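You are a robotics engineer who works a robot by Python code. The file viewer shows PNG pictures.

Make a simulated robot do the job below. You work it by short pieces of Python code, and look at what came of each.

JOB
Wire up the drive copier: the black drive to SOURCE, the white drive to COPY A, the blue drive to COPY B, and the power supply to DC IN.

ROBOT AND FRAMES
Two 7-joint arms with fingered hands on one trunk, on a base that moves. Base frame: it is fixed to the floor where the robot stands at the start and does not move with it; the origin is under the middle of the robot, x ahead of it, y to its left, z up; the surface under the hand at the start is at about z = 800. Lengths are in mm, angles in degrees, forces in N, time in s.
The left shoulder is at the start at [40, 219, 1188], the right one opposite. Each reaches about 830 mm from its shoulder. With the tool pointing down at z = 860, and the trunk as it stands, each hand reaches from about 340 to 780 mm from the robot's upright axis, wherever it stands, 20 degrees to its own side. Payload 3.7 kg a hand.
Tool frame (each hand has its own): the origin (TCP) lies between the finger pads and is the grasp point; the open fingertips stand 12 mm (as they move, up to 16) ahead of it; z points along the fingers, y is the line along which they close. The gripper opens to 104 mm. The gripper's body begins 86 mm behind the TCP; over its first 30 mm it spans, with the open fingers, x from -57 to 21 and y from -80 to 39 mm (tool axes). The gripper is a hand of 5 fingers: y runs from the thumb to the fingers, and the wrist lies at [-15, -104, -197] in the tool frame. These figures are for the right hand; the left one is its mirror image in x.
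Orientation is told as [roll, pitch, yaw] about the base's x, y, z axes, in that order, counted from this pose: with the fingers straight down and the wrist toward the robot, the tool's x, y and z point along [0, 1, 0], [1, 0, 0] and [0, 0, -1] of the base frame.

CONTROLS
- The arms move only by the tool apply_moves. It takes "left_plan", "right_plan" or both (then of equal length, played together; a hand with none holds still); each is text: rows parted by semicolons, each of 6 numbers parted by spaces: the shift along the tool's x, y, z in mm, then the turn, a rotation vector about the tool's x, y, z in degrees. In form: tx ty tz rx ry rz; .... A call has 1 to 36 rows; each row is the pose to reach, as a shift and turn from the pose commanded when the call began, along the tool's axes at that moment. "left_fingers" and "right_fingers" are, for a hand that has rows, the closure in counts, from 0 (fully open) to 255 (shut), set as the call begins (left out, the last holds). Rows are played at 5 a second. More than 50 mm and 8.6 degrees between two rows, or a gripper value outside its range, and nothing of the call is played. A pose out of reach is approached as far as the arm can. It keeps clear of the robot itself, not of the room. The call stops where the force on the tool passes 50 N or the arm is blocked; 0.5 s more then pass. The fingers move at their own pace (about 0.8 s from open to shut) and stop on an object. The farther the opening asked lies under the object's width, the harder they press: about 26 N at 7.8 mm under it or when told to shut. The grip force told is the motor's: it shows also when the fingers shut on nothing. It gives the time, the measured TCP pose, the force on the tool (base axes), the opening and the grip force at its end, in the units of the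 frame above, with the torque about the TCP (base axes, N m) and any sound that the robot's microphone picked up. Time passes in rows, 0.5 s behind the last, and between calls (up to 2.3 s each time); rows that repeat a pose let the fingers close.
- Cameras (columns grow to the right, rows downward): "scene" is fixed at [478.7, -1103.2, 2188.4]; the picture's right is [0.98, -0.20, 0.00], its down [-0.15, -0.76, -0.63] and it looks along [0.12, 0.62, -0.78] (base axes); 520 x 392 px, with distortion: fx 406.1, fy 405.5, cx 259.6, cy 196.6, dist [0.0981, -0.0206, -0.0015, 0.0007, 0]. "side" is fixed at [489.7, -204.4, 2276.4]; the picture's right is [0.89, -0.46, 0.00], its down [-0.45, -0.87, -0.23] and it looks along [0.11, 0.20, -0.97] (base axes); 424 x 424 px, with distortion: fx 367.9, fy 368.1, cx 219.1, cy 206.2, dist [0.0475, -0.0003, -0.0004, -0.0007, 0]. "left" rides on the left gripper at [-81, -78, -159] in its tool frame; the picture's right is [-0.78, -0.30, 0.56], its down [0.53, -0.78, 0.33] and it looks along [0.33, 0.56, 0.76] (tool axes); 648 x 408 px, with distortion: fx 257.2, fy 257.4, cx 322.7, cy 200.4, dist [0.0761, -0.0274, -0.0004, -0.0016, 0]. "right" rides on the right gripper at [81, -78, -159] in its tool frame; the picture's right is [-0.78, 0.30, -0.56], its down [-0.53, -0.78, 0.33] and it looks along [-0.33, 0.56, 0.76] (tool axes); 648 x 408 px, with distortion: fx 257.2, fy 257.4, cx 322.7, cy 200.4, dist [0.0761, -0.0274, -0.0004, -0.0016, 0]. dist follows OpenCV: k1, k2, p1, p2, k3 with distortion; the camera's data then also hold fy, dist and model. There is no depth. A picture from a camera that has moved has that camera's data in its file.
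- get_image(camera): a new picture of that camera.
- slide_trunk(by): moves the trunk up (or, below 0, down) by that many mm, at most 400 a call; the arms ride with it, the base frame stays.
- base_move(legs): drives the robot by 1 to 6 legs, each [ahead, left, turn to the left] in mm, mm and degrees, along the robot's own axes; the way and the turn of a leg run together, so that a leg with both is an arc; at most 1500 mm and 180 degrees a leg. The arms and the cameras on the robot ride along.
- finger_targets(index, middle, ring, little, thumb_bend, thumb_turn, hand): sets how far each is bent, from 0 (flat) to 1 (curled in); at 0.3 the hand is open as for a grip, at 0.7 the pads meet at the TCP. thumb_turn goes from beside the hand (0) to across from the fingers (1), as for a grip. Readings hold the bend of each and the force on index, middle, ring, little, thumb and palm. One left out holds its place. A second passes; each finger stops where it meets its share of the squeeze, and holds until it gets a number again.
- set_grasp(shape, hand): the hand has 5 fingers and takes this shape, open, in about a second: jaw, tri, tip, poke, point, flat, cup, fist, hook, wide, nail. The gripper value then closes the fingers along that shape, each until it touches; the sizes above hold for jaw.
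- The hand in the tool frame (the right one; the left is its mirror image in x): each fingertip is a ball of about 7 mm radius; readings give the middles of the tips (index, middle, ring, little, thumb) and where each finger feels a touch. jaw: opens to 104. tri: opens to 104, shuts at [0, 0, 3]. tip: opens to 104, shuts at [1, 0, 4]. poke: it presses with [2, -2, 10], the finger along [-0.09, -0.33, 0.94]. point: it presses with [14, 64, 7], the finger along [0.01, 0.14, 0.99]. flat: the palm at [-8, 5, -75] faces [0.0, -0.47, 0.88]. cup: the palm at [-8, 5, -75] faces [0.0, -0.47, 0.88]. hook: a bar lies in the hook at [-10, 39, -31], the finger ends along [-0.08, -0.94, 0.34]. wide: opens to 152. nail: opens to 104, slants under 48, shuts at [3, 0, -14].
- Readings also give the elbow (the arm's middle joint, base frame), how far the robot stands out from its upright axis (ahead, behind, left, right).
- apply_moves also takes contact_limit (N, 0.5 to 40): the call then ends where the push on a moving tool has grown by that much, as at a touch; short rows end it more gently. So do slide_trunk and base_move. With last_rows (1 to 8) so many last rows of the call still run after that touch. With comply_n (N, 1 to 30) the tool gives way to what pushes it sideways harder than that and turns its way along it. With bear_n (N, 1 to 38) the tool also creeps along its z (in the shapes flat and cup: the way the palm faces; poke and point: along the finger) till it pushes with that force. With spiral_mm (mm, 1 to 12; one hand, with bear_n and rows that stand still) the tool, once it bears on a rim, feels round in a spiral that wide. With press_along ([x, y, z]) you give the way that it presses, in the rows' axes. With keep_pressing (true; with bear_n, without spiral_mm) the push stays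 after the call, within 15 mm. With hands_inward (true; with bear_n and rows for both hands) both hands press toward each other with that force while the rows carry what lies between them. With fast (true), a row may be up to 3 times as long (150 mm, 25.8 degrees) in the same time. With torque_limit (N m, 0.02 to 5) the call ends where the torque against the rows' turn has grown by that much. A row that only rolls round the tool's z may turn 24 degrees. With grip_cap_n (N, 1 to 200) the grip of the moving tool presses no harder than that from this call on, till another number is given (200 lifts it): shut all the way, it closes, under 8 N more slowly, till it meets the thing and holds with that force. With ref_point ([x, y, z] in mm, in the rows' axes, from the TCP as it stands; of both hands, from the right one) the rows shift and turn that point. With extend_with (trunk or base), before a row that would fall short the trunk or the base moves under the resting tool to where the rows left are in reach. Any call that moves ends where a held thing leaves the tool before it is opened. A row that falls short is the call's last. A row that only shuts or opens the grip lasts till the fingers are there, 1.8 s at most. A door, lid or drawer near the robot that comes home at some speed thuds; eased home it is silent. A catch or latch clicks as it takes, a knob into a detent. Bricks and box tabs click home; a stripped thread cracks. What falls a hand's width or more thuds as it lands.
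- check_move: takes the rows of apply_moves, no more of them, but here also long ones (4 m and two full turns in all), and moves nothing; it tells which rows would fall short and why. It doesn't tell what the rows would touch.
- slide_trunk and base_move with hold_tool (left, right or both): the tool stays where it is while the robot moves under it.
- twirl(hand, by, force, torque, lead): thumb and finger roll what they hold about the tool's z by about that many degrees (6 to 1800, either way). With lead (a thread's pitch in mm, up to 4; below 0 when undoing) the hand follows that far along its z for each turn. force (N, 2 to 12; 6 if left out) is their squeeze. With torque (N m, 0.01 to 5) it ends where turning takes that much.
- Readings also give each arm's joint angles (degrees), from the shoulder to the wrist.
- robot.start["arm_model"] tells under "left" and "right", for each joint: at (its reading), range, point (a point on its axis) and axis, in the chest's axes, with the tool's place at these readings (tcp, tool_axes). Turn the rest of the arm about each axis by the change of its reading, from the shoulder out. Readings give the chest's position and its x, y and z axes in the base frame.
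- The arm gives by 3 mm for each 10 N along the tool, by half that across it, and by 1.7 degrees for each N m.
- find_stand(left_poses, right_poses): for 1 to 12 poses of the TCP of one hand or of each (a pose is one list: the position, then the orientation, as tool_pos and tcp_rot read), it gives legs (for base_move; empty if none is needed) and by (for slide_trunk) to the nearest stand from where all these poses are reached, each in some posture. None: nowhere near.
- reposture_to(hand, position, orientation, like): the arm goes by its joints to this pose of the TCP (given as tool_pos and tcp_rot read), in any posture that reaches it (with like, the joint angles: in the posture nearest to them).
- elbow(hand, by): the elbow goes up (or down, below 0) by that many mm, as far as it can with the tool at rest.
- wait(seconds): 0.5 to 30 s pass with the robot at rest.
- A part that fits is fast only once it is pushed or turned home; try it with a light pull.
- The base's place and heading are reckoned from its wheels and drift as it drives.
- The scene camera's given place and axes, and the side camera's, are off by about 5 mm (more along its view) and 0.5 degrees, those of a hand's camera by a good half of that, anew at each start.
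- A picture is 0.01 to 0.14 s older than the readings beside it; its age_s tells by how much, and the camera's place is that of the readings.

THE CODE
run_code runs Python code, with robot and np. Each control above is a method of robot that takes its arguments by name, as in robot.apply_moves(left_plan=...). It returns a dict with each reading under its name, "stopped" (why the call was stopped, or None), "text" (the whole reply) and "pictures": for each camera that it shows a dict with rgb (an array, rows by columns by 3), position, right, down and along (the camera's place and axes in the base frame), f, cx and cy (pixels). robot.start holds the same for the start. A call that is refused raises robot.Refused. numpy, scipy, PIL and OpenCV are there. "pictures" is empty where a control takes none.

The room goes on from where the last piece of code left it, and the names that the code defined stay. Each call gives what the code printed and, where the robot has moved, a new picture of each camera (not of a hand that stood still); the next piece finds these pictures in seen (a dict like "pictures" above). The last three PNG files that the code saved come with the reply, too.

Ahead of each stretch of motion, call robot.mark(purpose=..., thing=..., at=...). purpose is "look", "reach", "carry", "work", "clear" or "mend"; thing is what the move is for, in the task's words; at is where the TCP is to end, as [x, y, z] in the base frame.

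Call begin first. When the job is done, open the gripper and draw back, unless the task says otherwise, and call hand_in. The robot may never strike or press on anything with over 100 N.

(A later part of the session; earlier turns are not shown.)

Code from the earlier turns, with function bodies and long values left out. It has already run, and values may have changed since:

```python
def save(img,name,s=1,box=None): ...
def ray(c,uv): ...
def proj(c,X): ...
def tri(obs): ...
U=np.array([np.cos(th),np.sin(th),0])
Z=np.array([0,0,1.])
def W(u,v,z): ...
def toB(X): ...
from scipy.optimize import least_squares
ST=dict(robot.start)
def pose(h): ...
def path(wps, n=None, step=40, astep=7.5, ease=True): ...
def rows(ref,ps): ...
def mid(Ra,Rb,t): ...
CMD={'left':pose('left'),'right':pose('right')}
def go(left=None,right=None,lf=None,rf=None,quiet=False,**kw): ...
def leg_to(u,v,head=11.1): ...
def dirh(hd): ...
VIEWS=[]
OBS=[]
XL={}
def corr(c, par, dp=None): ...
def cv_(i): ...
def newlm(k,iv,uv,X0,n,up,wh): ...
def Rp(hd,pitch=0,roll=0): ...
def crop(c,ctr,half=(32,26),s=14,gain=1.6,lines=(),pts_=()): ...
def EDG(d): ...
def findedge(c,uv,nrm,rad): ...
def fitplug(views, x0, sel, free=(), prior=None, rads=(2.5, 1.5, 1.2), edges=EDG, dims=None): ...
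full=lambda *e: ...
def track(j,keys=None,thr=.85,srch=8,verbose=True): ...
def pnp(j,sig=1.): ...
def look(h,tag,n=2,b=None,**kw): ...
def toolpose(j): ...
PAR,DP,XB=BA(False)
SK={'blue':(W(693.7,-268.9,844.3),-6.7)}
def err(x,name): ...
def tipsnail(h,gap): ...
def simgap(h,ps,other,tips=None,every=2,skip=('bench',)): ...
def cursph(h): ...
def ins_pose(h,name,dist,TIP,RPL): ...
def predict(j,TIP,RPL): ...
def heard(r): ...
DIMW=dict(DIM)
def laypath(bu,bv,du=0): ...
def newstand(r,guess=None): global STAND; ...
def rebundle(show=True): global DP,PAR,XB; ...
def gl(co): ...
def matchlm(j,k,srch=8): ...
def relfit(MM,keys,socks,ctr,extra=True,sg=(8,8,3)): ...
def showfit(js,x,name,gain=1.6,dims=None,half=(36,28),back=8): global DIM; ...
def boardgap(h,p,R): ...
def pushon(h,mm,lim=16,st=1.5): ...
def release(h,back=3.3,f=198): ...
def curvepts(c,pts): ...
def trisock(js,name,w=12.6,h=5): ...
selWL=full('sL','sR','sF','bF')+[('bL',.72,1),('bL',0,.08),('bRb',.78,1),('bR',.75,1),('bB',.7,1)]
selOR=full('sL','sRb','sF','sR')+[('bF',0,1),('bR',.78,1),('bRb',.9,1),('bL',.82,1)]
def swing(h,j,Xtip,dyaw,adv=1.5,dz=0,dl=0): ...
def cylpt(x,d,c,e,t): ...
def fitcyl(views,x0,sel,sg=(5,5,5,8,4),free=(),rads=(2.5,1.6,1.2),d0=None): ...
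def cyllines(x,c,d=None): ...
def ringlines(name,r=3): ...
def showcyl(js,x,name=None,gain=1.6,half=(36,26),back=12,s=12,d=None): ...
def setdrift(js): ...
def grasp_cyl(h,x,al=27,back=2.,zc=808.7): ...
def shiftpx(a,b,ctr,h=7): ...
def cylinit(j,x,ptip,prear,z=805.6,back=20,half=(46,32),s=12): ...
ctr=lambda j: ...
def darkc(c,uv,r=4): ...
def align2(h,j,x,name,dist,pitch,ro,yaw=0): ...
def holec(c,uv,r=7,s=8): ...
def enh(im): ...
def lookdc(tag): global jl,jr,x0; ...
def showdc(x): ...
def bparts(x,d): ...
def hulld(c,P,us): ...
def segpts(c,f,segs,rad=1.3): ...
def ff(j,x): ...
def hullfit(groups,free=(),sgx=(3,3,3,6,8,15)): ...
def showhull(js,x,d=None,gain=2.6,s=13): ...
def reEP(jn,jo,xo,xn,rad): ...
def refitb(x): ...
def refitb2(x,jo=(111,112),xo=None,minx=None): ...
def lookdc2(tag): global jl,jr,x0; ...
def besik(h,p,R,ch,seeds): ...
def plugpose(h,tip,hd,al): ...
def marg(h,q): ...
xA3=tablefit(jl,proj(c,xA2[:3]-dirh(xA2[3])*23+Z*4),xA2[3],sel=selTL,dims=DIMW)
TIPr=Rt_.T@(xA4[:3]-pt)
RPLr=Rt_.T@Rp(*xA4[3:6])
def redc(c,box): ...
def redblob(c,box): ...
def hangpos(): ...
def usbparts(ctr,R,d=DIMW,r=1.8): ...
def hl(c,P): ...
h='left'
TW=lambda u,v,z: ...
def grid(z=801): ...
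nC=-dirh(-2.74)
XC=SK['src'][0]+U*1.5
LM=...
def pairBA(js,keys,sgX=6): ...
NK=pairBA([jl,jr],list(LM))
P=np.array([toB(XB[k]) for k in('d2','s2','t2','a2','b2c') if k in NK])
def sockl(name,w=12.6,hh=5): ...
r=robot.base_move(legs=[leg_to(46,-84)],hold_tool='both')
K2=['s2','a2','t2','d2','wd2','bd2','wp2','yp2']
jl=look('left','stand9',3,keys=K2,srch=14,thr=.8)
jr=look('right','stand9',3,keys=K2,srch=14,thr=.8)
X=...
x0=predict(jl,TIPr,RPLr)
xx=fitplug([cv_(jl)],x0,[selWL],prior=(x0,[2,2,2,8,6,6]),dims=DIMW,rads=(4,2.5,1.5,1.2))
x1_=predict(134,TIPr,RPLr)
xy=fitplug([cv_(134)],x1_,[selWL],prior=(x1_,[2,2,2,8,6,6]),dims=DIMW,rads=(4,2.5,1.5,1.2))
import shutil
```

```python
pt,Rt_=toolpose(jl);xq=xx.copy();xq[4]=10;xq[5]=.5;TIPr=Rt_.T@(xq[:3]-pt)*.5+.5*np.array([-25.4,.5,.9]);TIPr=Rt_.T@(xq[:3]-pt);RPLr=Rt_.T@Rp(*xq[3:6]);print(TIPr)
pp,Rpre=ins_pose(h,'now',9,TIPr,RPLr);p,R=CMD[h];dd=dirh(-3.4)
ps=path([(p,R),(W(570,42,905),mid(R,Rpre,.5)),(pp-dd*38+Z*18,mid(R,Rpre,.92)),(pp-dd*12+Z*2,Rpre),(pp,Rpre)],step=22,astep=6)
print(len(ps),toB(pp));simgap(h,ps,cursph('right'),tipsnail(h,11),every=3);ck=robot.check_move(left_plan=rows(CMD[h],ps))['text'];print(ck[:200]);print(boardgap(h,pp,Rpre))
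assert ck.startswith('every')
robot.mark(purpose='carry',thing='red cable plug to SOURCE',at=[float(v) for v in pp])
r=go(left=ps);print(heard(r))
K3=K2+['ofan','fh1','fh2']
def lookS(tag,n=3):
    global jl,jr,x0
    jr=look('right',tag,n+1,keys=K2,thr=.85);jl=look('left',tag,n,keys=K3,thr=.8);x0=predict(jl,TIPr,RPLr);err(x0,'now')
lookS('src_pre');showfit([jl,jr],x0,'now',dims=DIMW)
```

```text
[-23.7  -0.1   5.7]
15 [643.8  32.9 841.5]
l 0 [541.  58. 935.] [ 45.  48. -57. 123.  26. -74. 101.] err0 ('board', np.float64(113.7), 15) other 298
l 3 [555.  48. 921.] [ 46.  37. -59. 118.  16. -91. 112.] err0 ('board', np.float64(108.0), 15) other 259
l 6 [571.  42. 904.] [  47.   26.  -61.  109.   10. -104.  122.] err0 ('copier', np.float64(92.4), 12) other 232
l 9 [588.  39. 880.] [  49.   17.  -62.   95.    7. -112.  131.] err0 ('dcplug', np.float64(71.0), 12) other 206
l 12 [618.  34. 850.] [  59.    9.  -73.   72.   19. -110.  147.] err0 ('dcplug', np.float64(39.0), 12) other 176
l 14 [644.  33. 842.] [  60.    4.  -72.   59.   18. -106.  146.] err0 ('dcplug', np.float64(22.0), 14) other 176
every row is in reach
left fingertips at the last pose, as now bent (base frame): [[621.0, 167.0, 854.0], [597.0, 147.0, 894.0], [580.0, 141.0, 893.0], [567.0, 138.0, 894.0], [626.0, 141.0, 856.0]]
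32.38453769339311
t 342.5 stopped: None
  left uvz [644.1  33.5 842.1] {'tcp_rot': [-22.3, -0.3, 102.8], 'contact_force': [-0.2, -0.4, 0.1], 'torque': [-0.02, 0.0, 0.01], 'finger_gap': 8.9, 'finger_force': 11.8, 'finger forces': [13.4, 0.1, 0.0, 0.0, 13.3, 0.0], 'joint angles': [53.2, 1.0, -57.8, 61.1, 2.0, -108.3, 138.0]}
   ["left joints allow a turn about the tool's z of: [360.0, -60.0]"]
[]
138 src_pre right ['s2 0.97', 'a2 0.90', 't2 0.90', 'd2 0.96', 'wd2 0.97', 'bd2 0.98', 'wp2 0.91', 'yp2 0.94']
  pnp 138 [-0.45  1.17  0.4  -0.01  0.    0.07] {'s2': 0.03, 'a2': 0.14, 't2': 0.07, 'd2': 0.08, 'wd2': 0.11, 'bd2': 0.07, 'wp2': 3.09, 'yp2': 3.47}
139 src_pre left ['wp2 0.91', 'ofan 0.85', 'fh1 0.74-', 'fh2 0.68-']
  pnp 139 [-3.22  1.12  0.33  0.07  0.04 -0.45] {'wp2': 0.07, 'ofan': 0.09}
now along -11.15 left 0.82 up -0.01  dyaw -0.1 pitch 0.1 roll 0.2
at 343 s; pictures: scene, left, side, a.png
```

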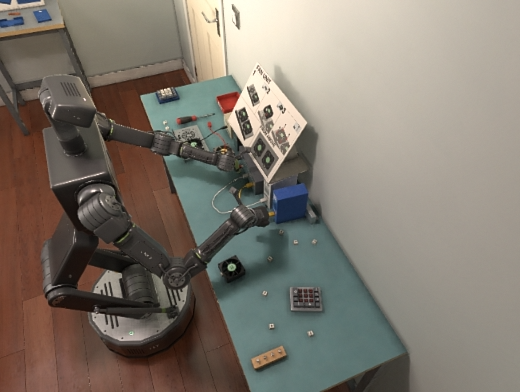

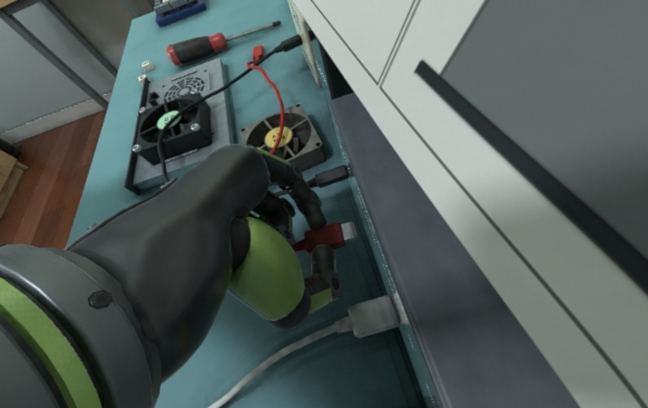

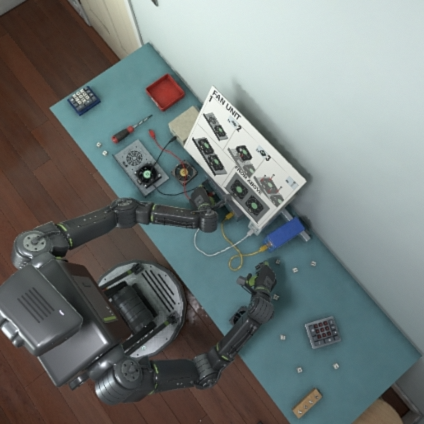

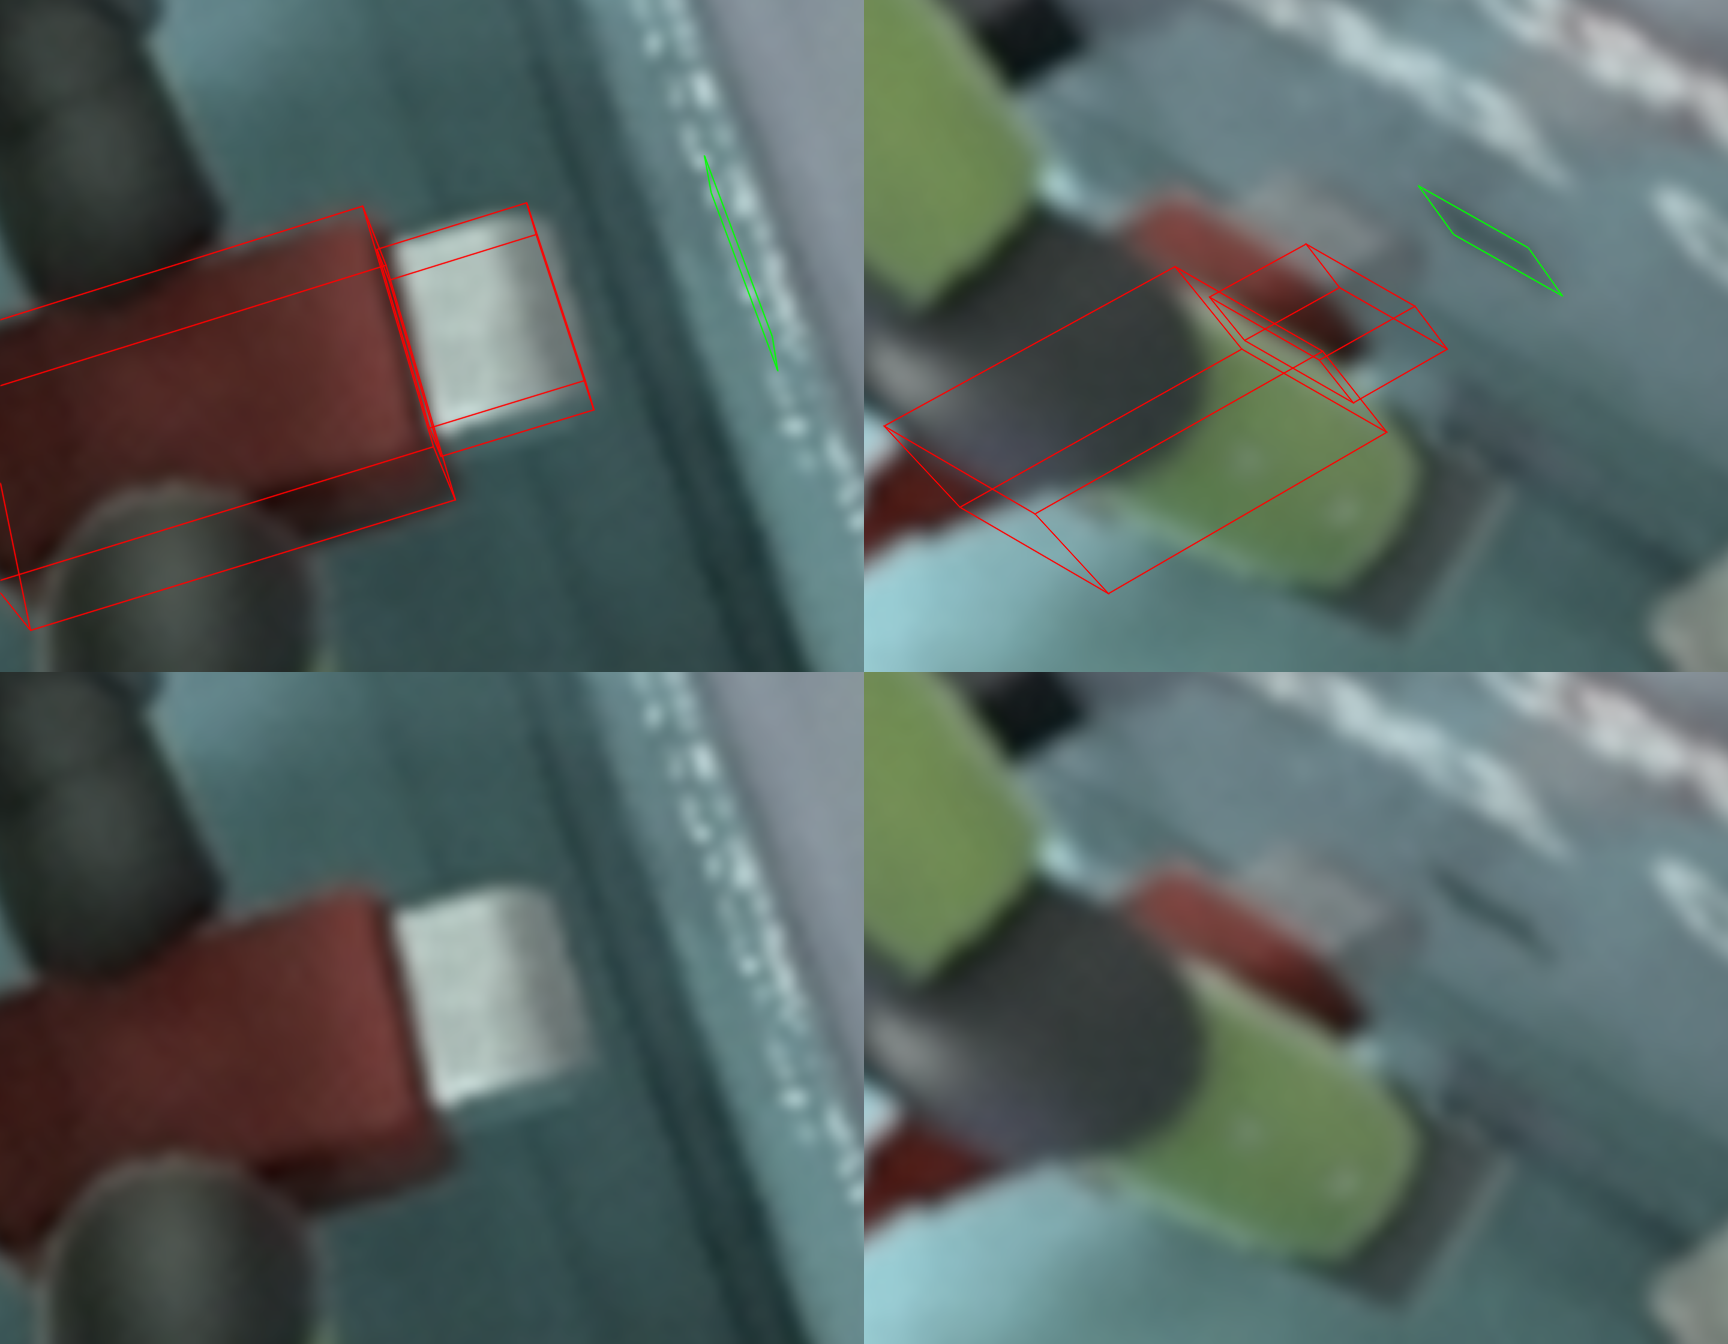

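```python
OBS[:]=[o for o in OBS if o[1] not in('wp2','yp2')];K2=[k for k in K2 if k not in('wp2','yp2')]
for j in(136,137,138): pnp(j)
xW0=np.r_[SK['now'][0]-np.cross(Z,dirh(-3.4))*57+dirh(-3.4)*9.0,-3.4,0,0]
selF=full('bL','bR','bB','bF')+[('bLb',.1,.9)];selO=full('bL','bB','bRb')+[('bF',0,1)]
xW=fitplug([cv_(134),cv_(135),cv_(136),cv_(137)],xW0,[full('bL','bR','bF'),selO,full('bL','bR','bF'),selO],prior=(xW0,[3,3,1,1.5,1.5,1.5]),dims=DIMW)
print(Rp(-3.4).T@(xW[:3]-SK['now'][0]))
DP[139]=np.zeros(6)
showfit([134,135,139],xW,None,dims=DIMW,gain=1.2,half=(26,22),back=24)
```

```text
pnp 136 [-0.11 -0.51  0.15 -0.08 -0.02  0.02] {'s2': 0.06, 'a2': 0.02, 't2': 0.03, 'd2': 0.08, 'wd2': 0.05, 'bd2': 0.03}
  pnp 137 [ 0.4   0.33 -0.39 -0.09 -0.02 -0.03] {'s2': 0.09, 'a2': 0.07, 't2': 0.06, 'd2': 0.17, 'wd2': 0.05, 'bd2': 0.01}
  pnp 138 [-0.39  1.15  0.31  0.   -0.01  0.08] {'s2': 0.03, 'a2': 0.1, 't2': 0.09, 'd2': 0.09, 'wd2': 0.12, 'bd2': 0.05}
tip [688.65 -31.4  845.84] hpr [-2.11  2.51 -0.65] {} sd [0.13 0.24 0.24 0.73 0.64 0.77] 
  res {'0bL': 0.63, '0bR': -0.19, '0bF': 0.2, '1bL': 0.02, '1bB': -0.18, '1bRb': -0.03, '1bF': -0.06, '2bL': 0.32, '2bR': -0.24, '2bF': 0.07, '3bL': 0.02, '3bB': -0.07, '3bRb': -0.04, '3bF': 0.07}
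[  8.6 -56.4   0.7]
at 343 s; pictures: a.png
```

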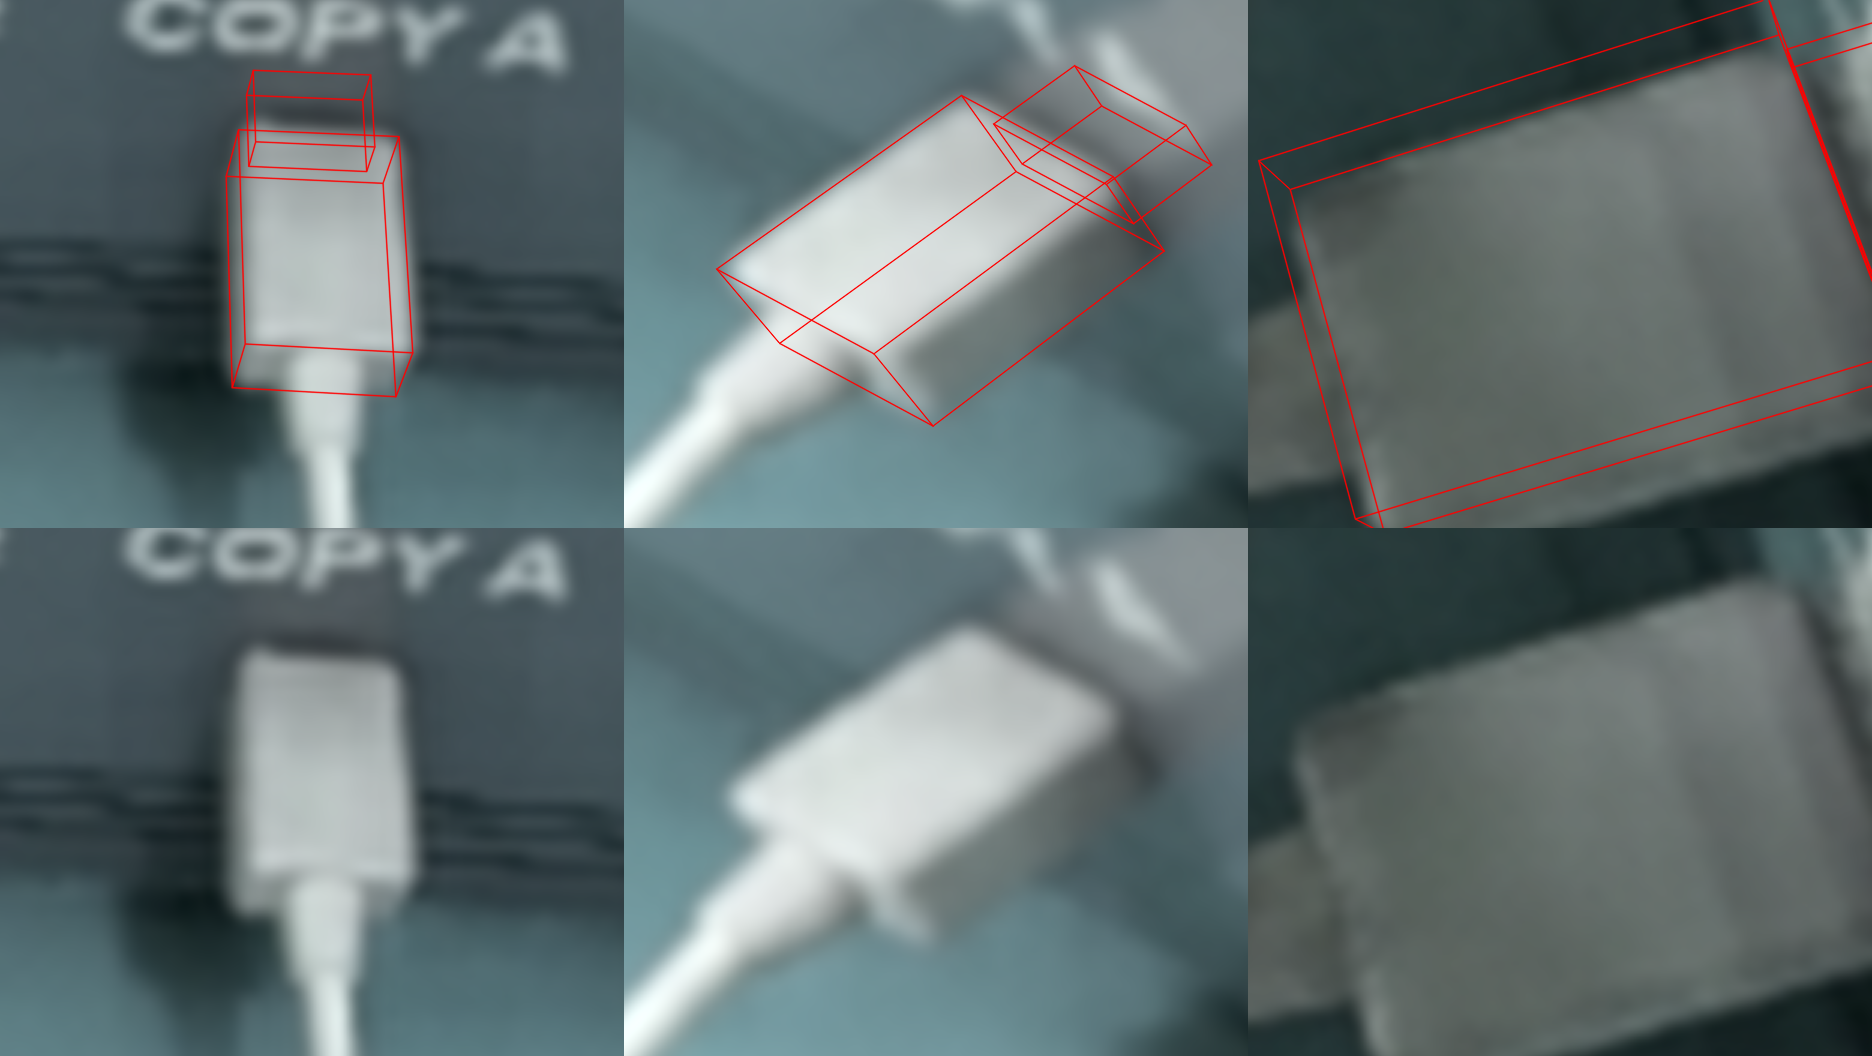

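```python
SK['now']=(SK['now'][0],-3.0)
def pnpE(j,models,rads=(5,2.5,1.5),sig=2.):
    ob=[(XB[o[1]],o[2]) for o in OBS if o[0]==j];d=DP.get(j,np.zeros(6)).copy()
    for rad in rads:
        c=corr(VIEWS[j],PAR,d);M=[]
        for x,sel in models:
            E_=EDG(DIMW);Rq=Rp(*x[3:6])
            for e,t0,t1 in sel:
                a_,b_=[x[:3]+Rq@v for v in E_[e]];ua,ub=proj(c,a_),proj(c,b_);tg=(ub-ua)/np.linalg.norm(ub-ua);n=np.array([-tg[1],tg[0]])
                for t in np.linspace(t0,t1,6): P=a_+(b_-a_)*t;M.append((P,findedge(c,proj(c,P),n,rad)[0],n,e))
        def f(d):
            c=corr(VIEWS[j],PAR,d);return np.r_[[(proj(c,P)-u)@n/.5 for P,u,n,e in M],np.ravel([(proj(c,X)-u)/.35 for X,u in ob]),d/np.array([.9,.9,.9,.12,.12,.12])/sig]
        s=least_squares(f,d,loss='soft_l1',f_scale=1.5);d=s.x
    DP[j]=d;rs={}
    for m,v in zip(M,s.fun): rs.setdefault(m[3],[]).append(v*.5)
    print('pnpE',j,d.round(2),{k:round(float(np.median(v)),2) for k,v in rs.items()},[(o[1],(o[2]-proj(cv_(j),XB[o[1]])).round(1)) for o in OBS if o[0]==j])
selWP=[('bL',.15,.85),('bR',.15,.85),('bB',.03,.2),('bB',.8,.97)]
pnpE(139,[(xW,selWP)])
c=cv_(139)
x0=predict(139,TIPr,RPLr);o_,d_=ray(c,proj(c,x0[:3]));xi=x0.copy();xi[:3]-=d_*5.5
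xr=fitplug([cv_(139),cv_(138)],xi,[selWL,selOR],prior=(xi,[3,3,3,4,4,4]),dims=DIMW);err(xr,'now')
showfit([139,138],xr,'now',dims=DIMW,gain=2)
save(np.hstack([crop(c,proj(c,W(635,165,825)),s=8,half=(56,40),gain=1.8,pts_=[(XB[k],(255,0,0)) for k in('fh1','fh2','ofan')])[0],crop(c,proj(c,xW[:3]-dirh(-3)*22),s=8,half=(56,40),gain=1.8,lines=[(xW[:3]+Rp(*xW[3:])@a_,xW[:3]+Rp(*xW[3:])@b_,(255,0,0)) for a_,b_ in EDG(DIMW).values()])[0]]),'b.png')
```

```text
pnpE 139 [-0.9  0.5 -4.3  0.8  0.2  0.1] {'bL': 0.75, 'bR': -0.56, 'bB': -0.0} [('ofan', array([0.2, 0.3]))]
tip [674.58  27.3  842.61] hpr [-5.29  3.6  -3.85] {} sd [0.11 0.26 0.4  0.92 1.69 0.96] 
  res {'0sL': 0.46, '0sR': -0.98, '0sF': 0.04, '0bF': 0.02, '0bL': -0.13, '0bRb': 0.11, '0bR': 0.13, '0bB': -1.34, '1sL': 0.98, '1sRb': -1.6, '1sF': 0.15, '1sR': 0.26, '1bF': -0.8, '1bR': 0.32, '1bRb': -2.2, '1bL': 0.32}
now along -8.92 left 1.40 up -2.54  dyaw -2.3 pitch 3.6 roll -3.8
at 343 s; pictures: a.png, b.png
```

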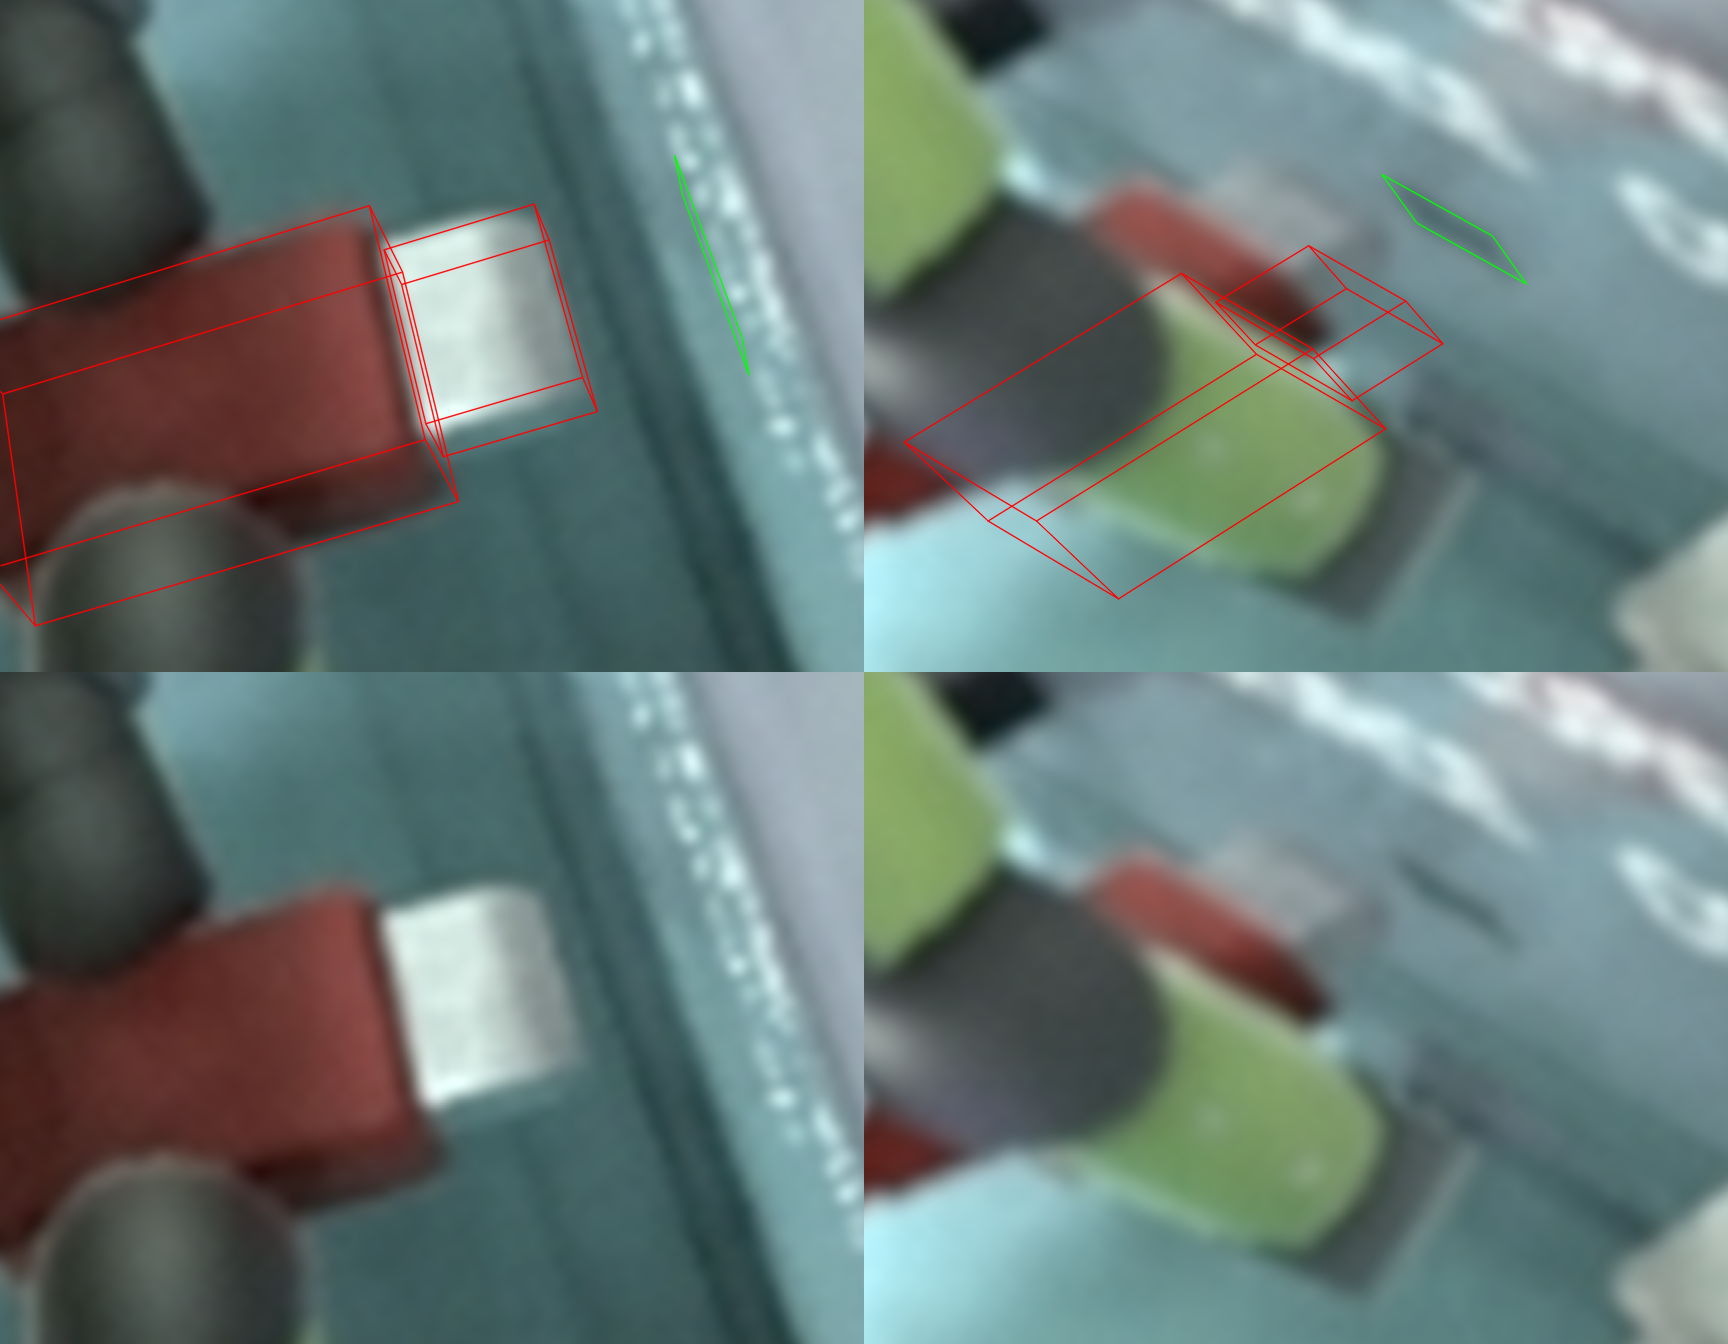

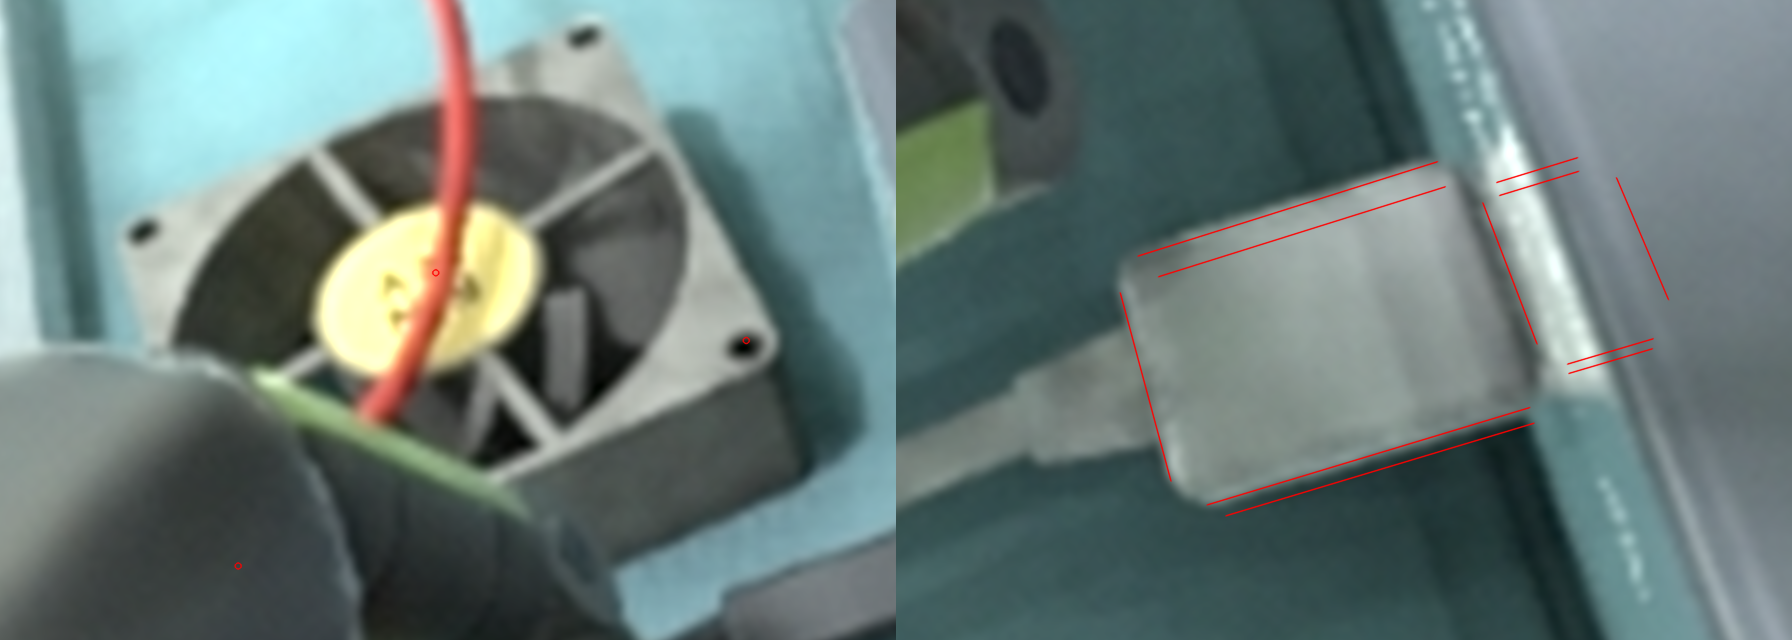

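```python
cc=lambda j:proj(cv_(j),xr[:3]-Rp(*xr[3:6])[:,0]*12)
fl_=crop(cv_(139),cc(139),s=12,half=(36,28))[1];fr_=crop(cv_(138),cc(138),s=12,half=(36,28))[1];uL,uR=fl_(559,297),fr_(1312-864,193)
def pnpE(j,models,rads=(5,2.5,1.5),sig=np.array([1.5,1.5,1.,.15,.15,.15])):
    ob=[(XB[o[1]],o[2]) for o in OBS if o[0]==j];d=np.zeros(7)
    for rad in rads:
        c=corr(VIEWS[j],PAR,d[:6]);M=[]
        for x,sel in models:
            E_=EDG(DIMW);Rq=Rp(*x[3:6])
            for e,t0,t1 in sel:
                a_,b_=[x[:3]+Rq@v for v in E_[e]];ua,ub=proj(c,a_),proj(c,b_);tg=(ub-ua)/np.linalg.norm(ub-ua);n=np.array([-tg[1],tg[0]]);w=Rq[:,1]*{'bL':1,'bR':-1}.get(e,0)
                for t in np.linspace(t0,t1,6): P=a_+(b_-a_)*t;M.append((P,findedge(c,proj(c,P+w*d[6]),n,rad)[0],n,e,w))
        def f(d):
            c=corr(VIEWS[j],PAR,d[:6]);return np.r_[[(proj(c,P+w*d[6])-u)@n/(1.5 if e=='bB' else .7) for P,u,n,e,w in M],np.ravel([(proj(c,X)-u)/.35 for X,u in ob]),d/np.r_[sig,1]]
        s=least_squares(f,d,loss='soft_l1',f_scale=3);d=s.x
    DP[j]=d[:6];rs={}
    for m,v in zip(M,s.fun): rs.setdefault(m[3],[]).append(v*.7)
    print('pnpE',j,d.round(2),{k:round(float(np.median(v)),2) for k,v in rs.items()},[(o[1],(o[2]-proj(cv_(j),XB[o[1]])).round(1)) for o in OBS if o[0]==j])
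u1=holec(cv_(139),proj(cv_(139),XB['fh1'])+[-.3,.7],4);print(u1);OBS[:]=[o for o in OBS if o[0]!=139];OBS.append((139,'fh1',u1[0]))
pnpE(139,[(xW,selWP)])
T,e=tri([(cv_(139),uL),(cv_(138),uR)]);print(toB(T),e)
xi=np.r_[T-Z*2.25,-4,3,0]
xr=fitplug([cv_(139),cv_(138)],xi,[selWL,selOR],prior=(xi,[3,3,3,4,4,4]),dims=DIMW,rads=(1.8,1.4,1.2));err(xr,'now')
showfit([139,138],xr,'now',dims=DIMW,gain=2)
```

```text
(array([317.6, 143.7]), array([3. , 3.9]))
pnpE 139 [-0.9  2.1  0.1  0.1  0.   0.1  0.5] {'bL': -0.03, 'bR': -0.0, 'bB': -0.02} [('fh1', array([ 0.1, -0. ]))]
[670.3  23.1 855. ] [0.5 0.5]
tip [671.73  23.26 853.64] hpr [-6.2   8.55  2.38] {} sd [0.16 0.24 0.37 1.17 1.92 1.04] 
  res {'0sL': -0.25, '0sR': 0.07, '0sF': 0.15, '0bF': -0.54, '0bL': -0.59, '0bRb': 0.73, '0bR': 1.74, '0bB': -0.69, '1sL': 0.31, '1sRb': -1.86, '1sF': 1.2, '1sR': 0.13, '1bF': -2.28, '1bR': -0.6, '1bRb': 0.87, '1bL': -0.1}
now along -11.55 left -2.79 up 8.49  dyaw -3.2 pitch 8.5 roll 2.4
at 343 s; pictures: a.png
```

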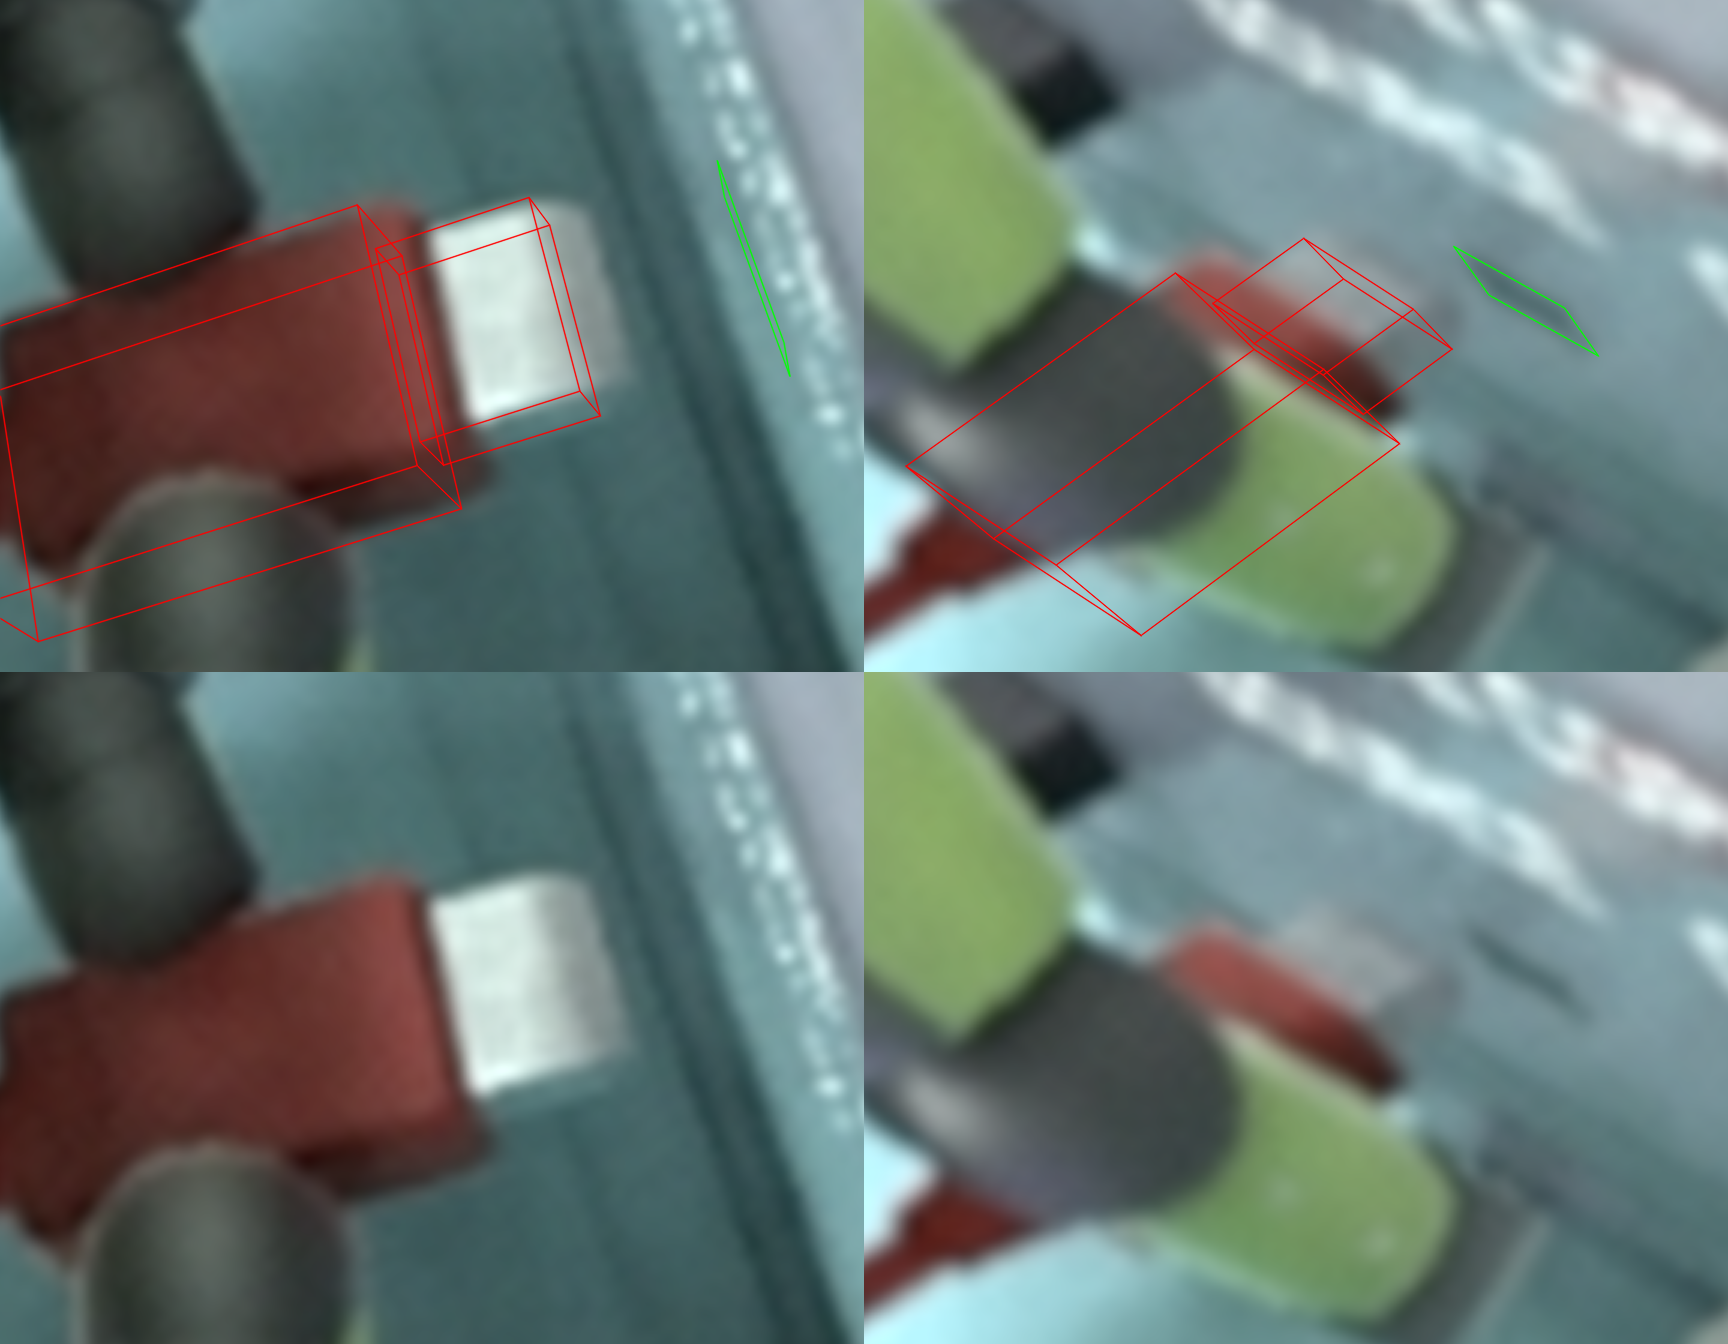

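```python
xi=np.r_[T-Z*2.25+dirh(-5)*4,-5,6,0]
xr=fitplug([cv_(139),cv_(138)],xi,[selWL,selOR],prior=(xi,[3,3,3,4,4,4]),dims=DIMW,rads=(2,1.4,1.2));err(xr,'now')
showfit([139,138],xr,'now',dims=DIMW,gain=2)
```

```text
tip [674.58  23.03 852.69] hpr [-3.33  0.52 -3.41] {} sd [0.11 0.2  0.31 0.83 1.4  1.08] 
  res {'0sL': 0.51, '0sR': -0.08, '0sF': -0.08, '0bF': 0.42, '0bL': -0.24, '0bRb': 1.26, '0bR': 1.22, '0bB': 0.93, '1sL': 1.25, '1sRb': 0.84, '1sF': -1.12, '1sR': -0.05, '1bF': -0.07, '1bR': 1.06, '1bRb': 1.64, '1bL': 0.37}
now along -8.69 left -2.86 up 7.54  dyaw -0.3 pitch 0.5 roll -3.4
at 343 s; pictures: a.png
```

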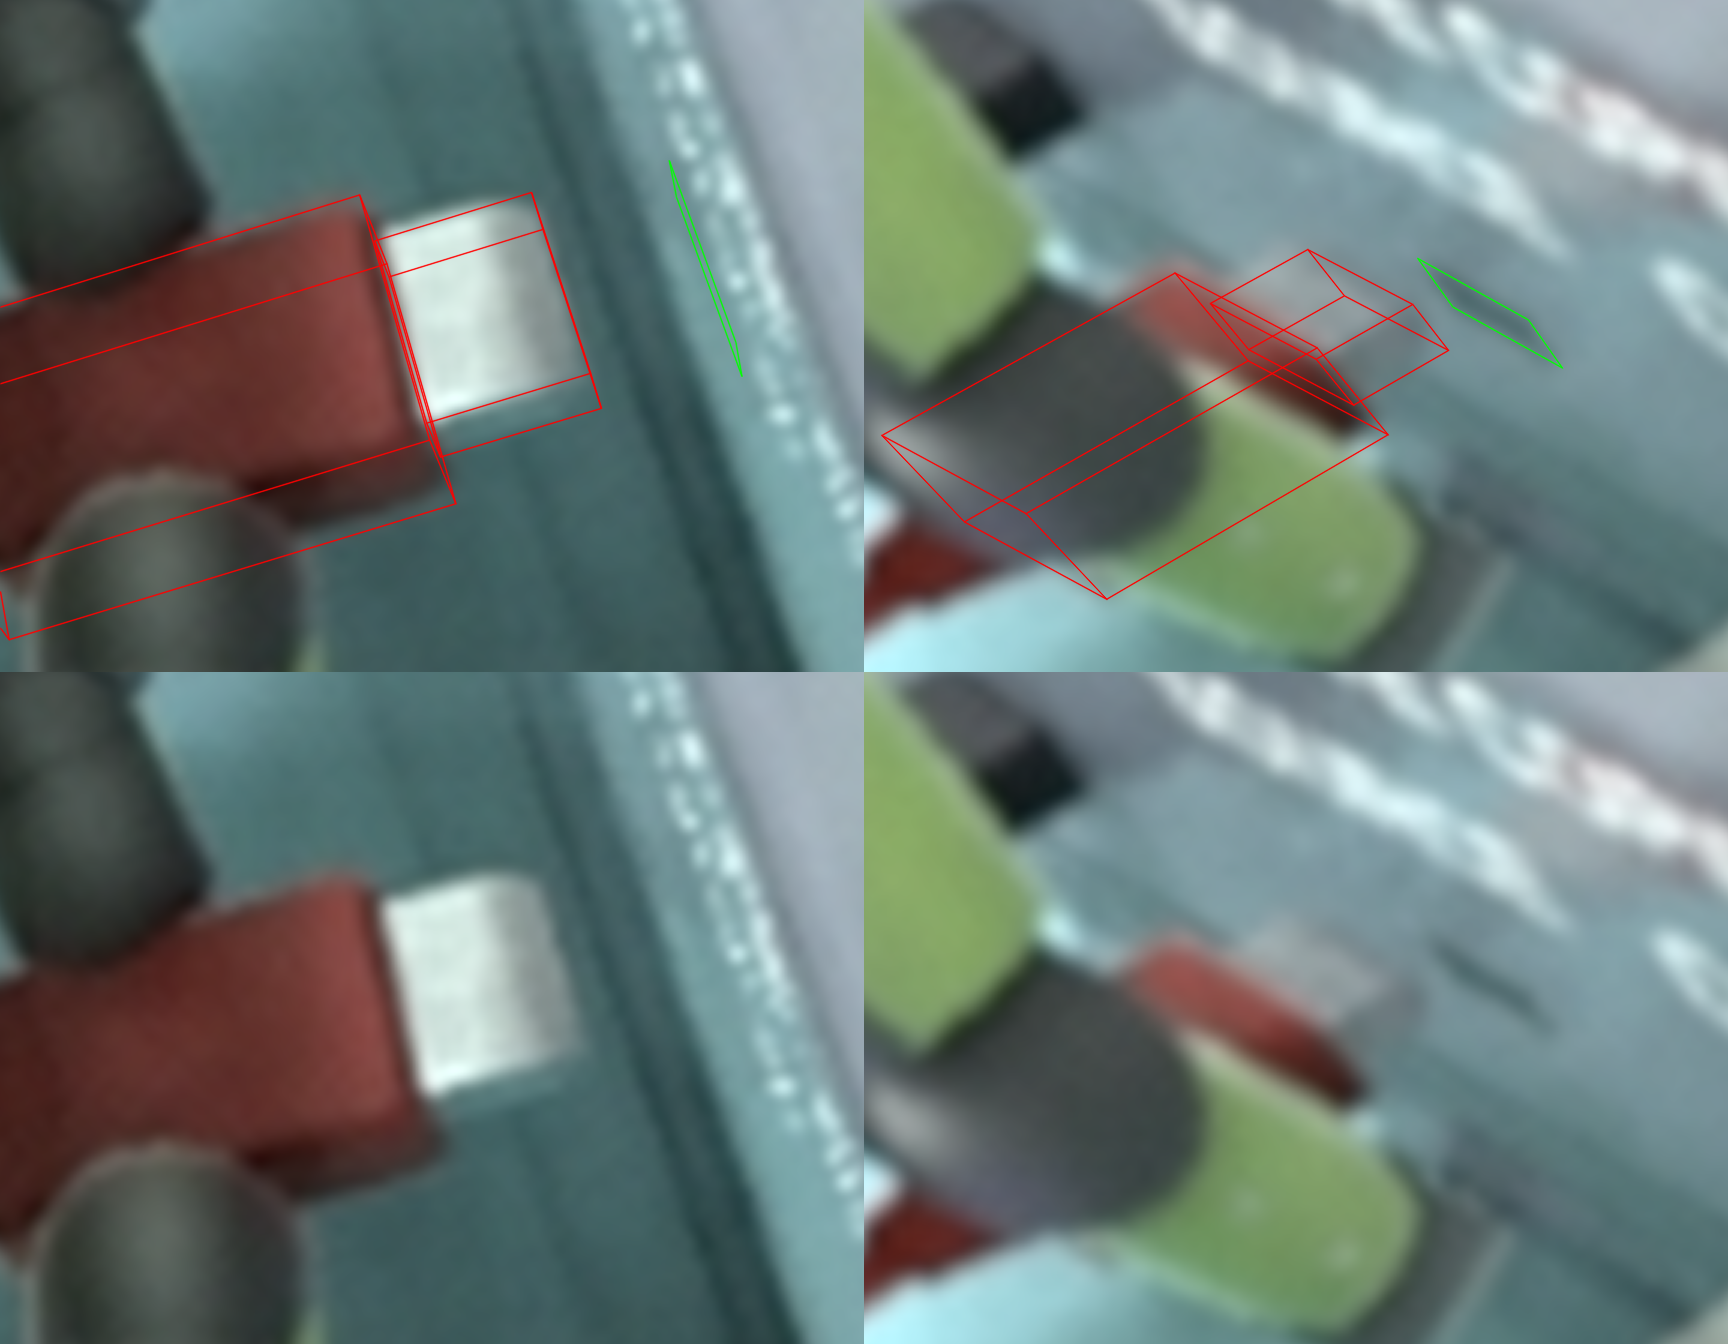

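```python
CT={j:proj(cv_(j),xr[:3]-Rp(*xr[3:6])[:,0]*22) for j in(139,138)}
cr={j:crop(cv_(j),CT[j],s=13,half=(36,28),gain=2.4) for j in(139,138)}
c=cv_(122);cr[122]=crop(c,proj(c,xA3[:3]-dirh(-4)*22),s=13,half=(36,28),gain=1.6);c=cv_(121);cr[121]=crop(c,proj(c,xA3[:3]-dirh(-4)*22),s=13,half=(36,28),gain=1.3)
save(np.vstack([np.hstack([cr[139][0],cr[138][0]]),np.hstack([cr[122][0],cr[121][0]])]),'a.png')
```

```text
at 343 s; pictures: a.png
```

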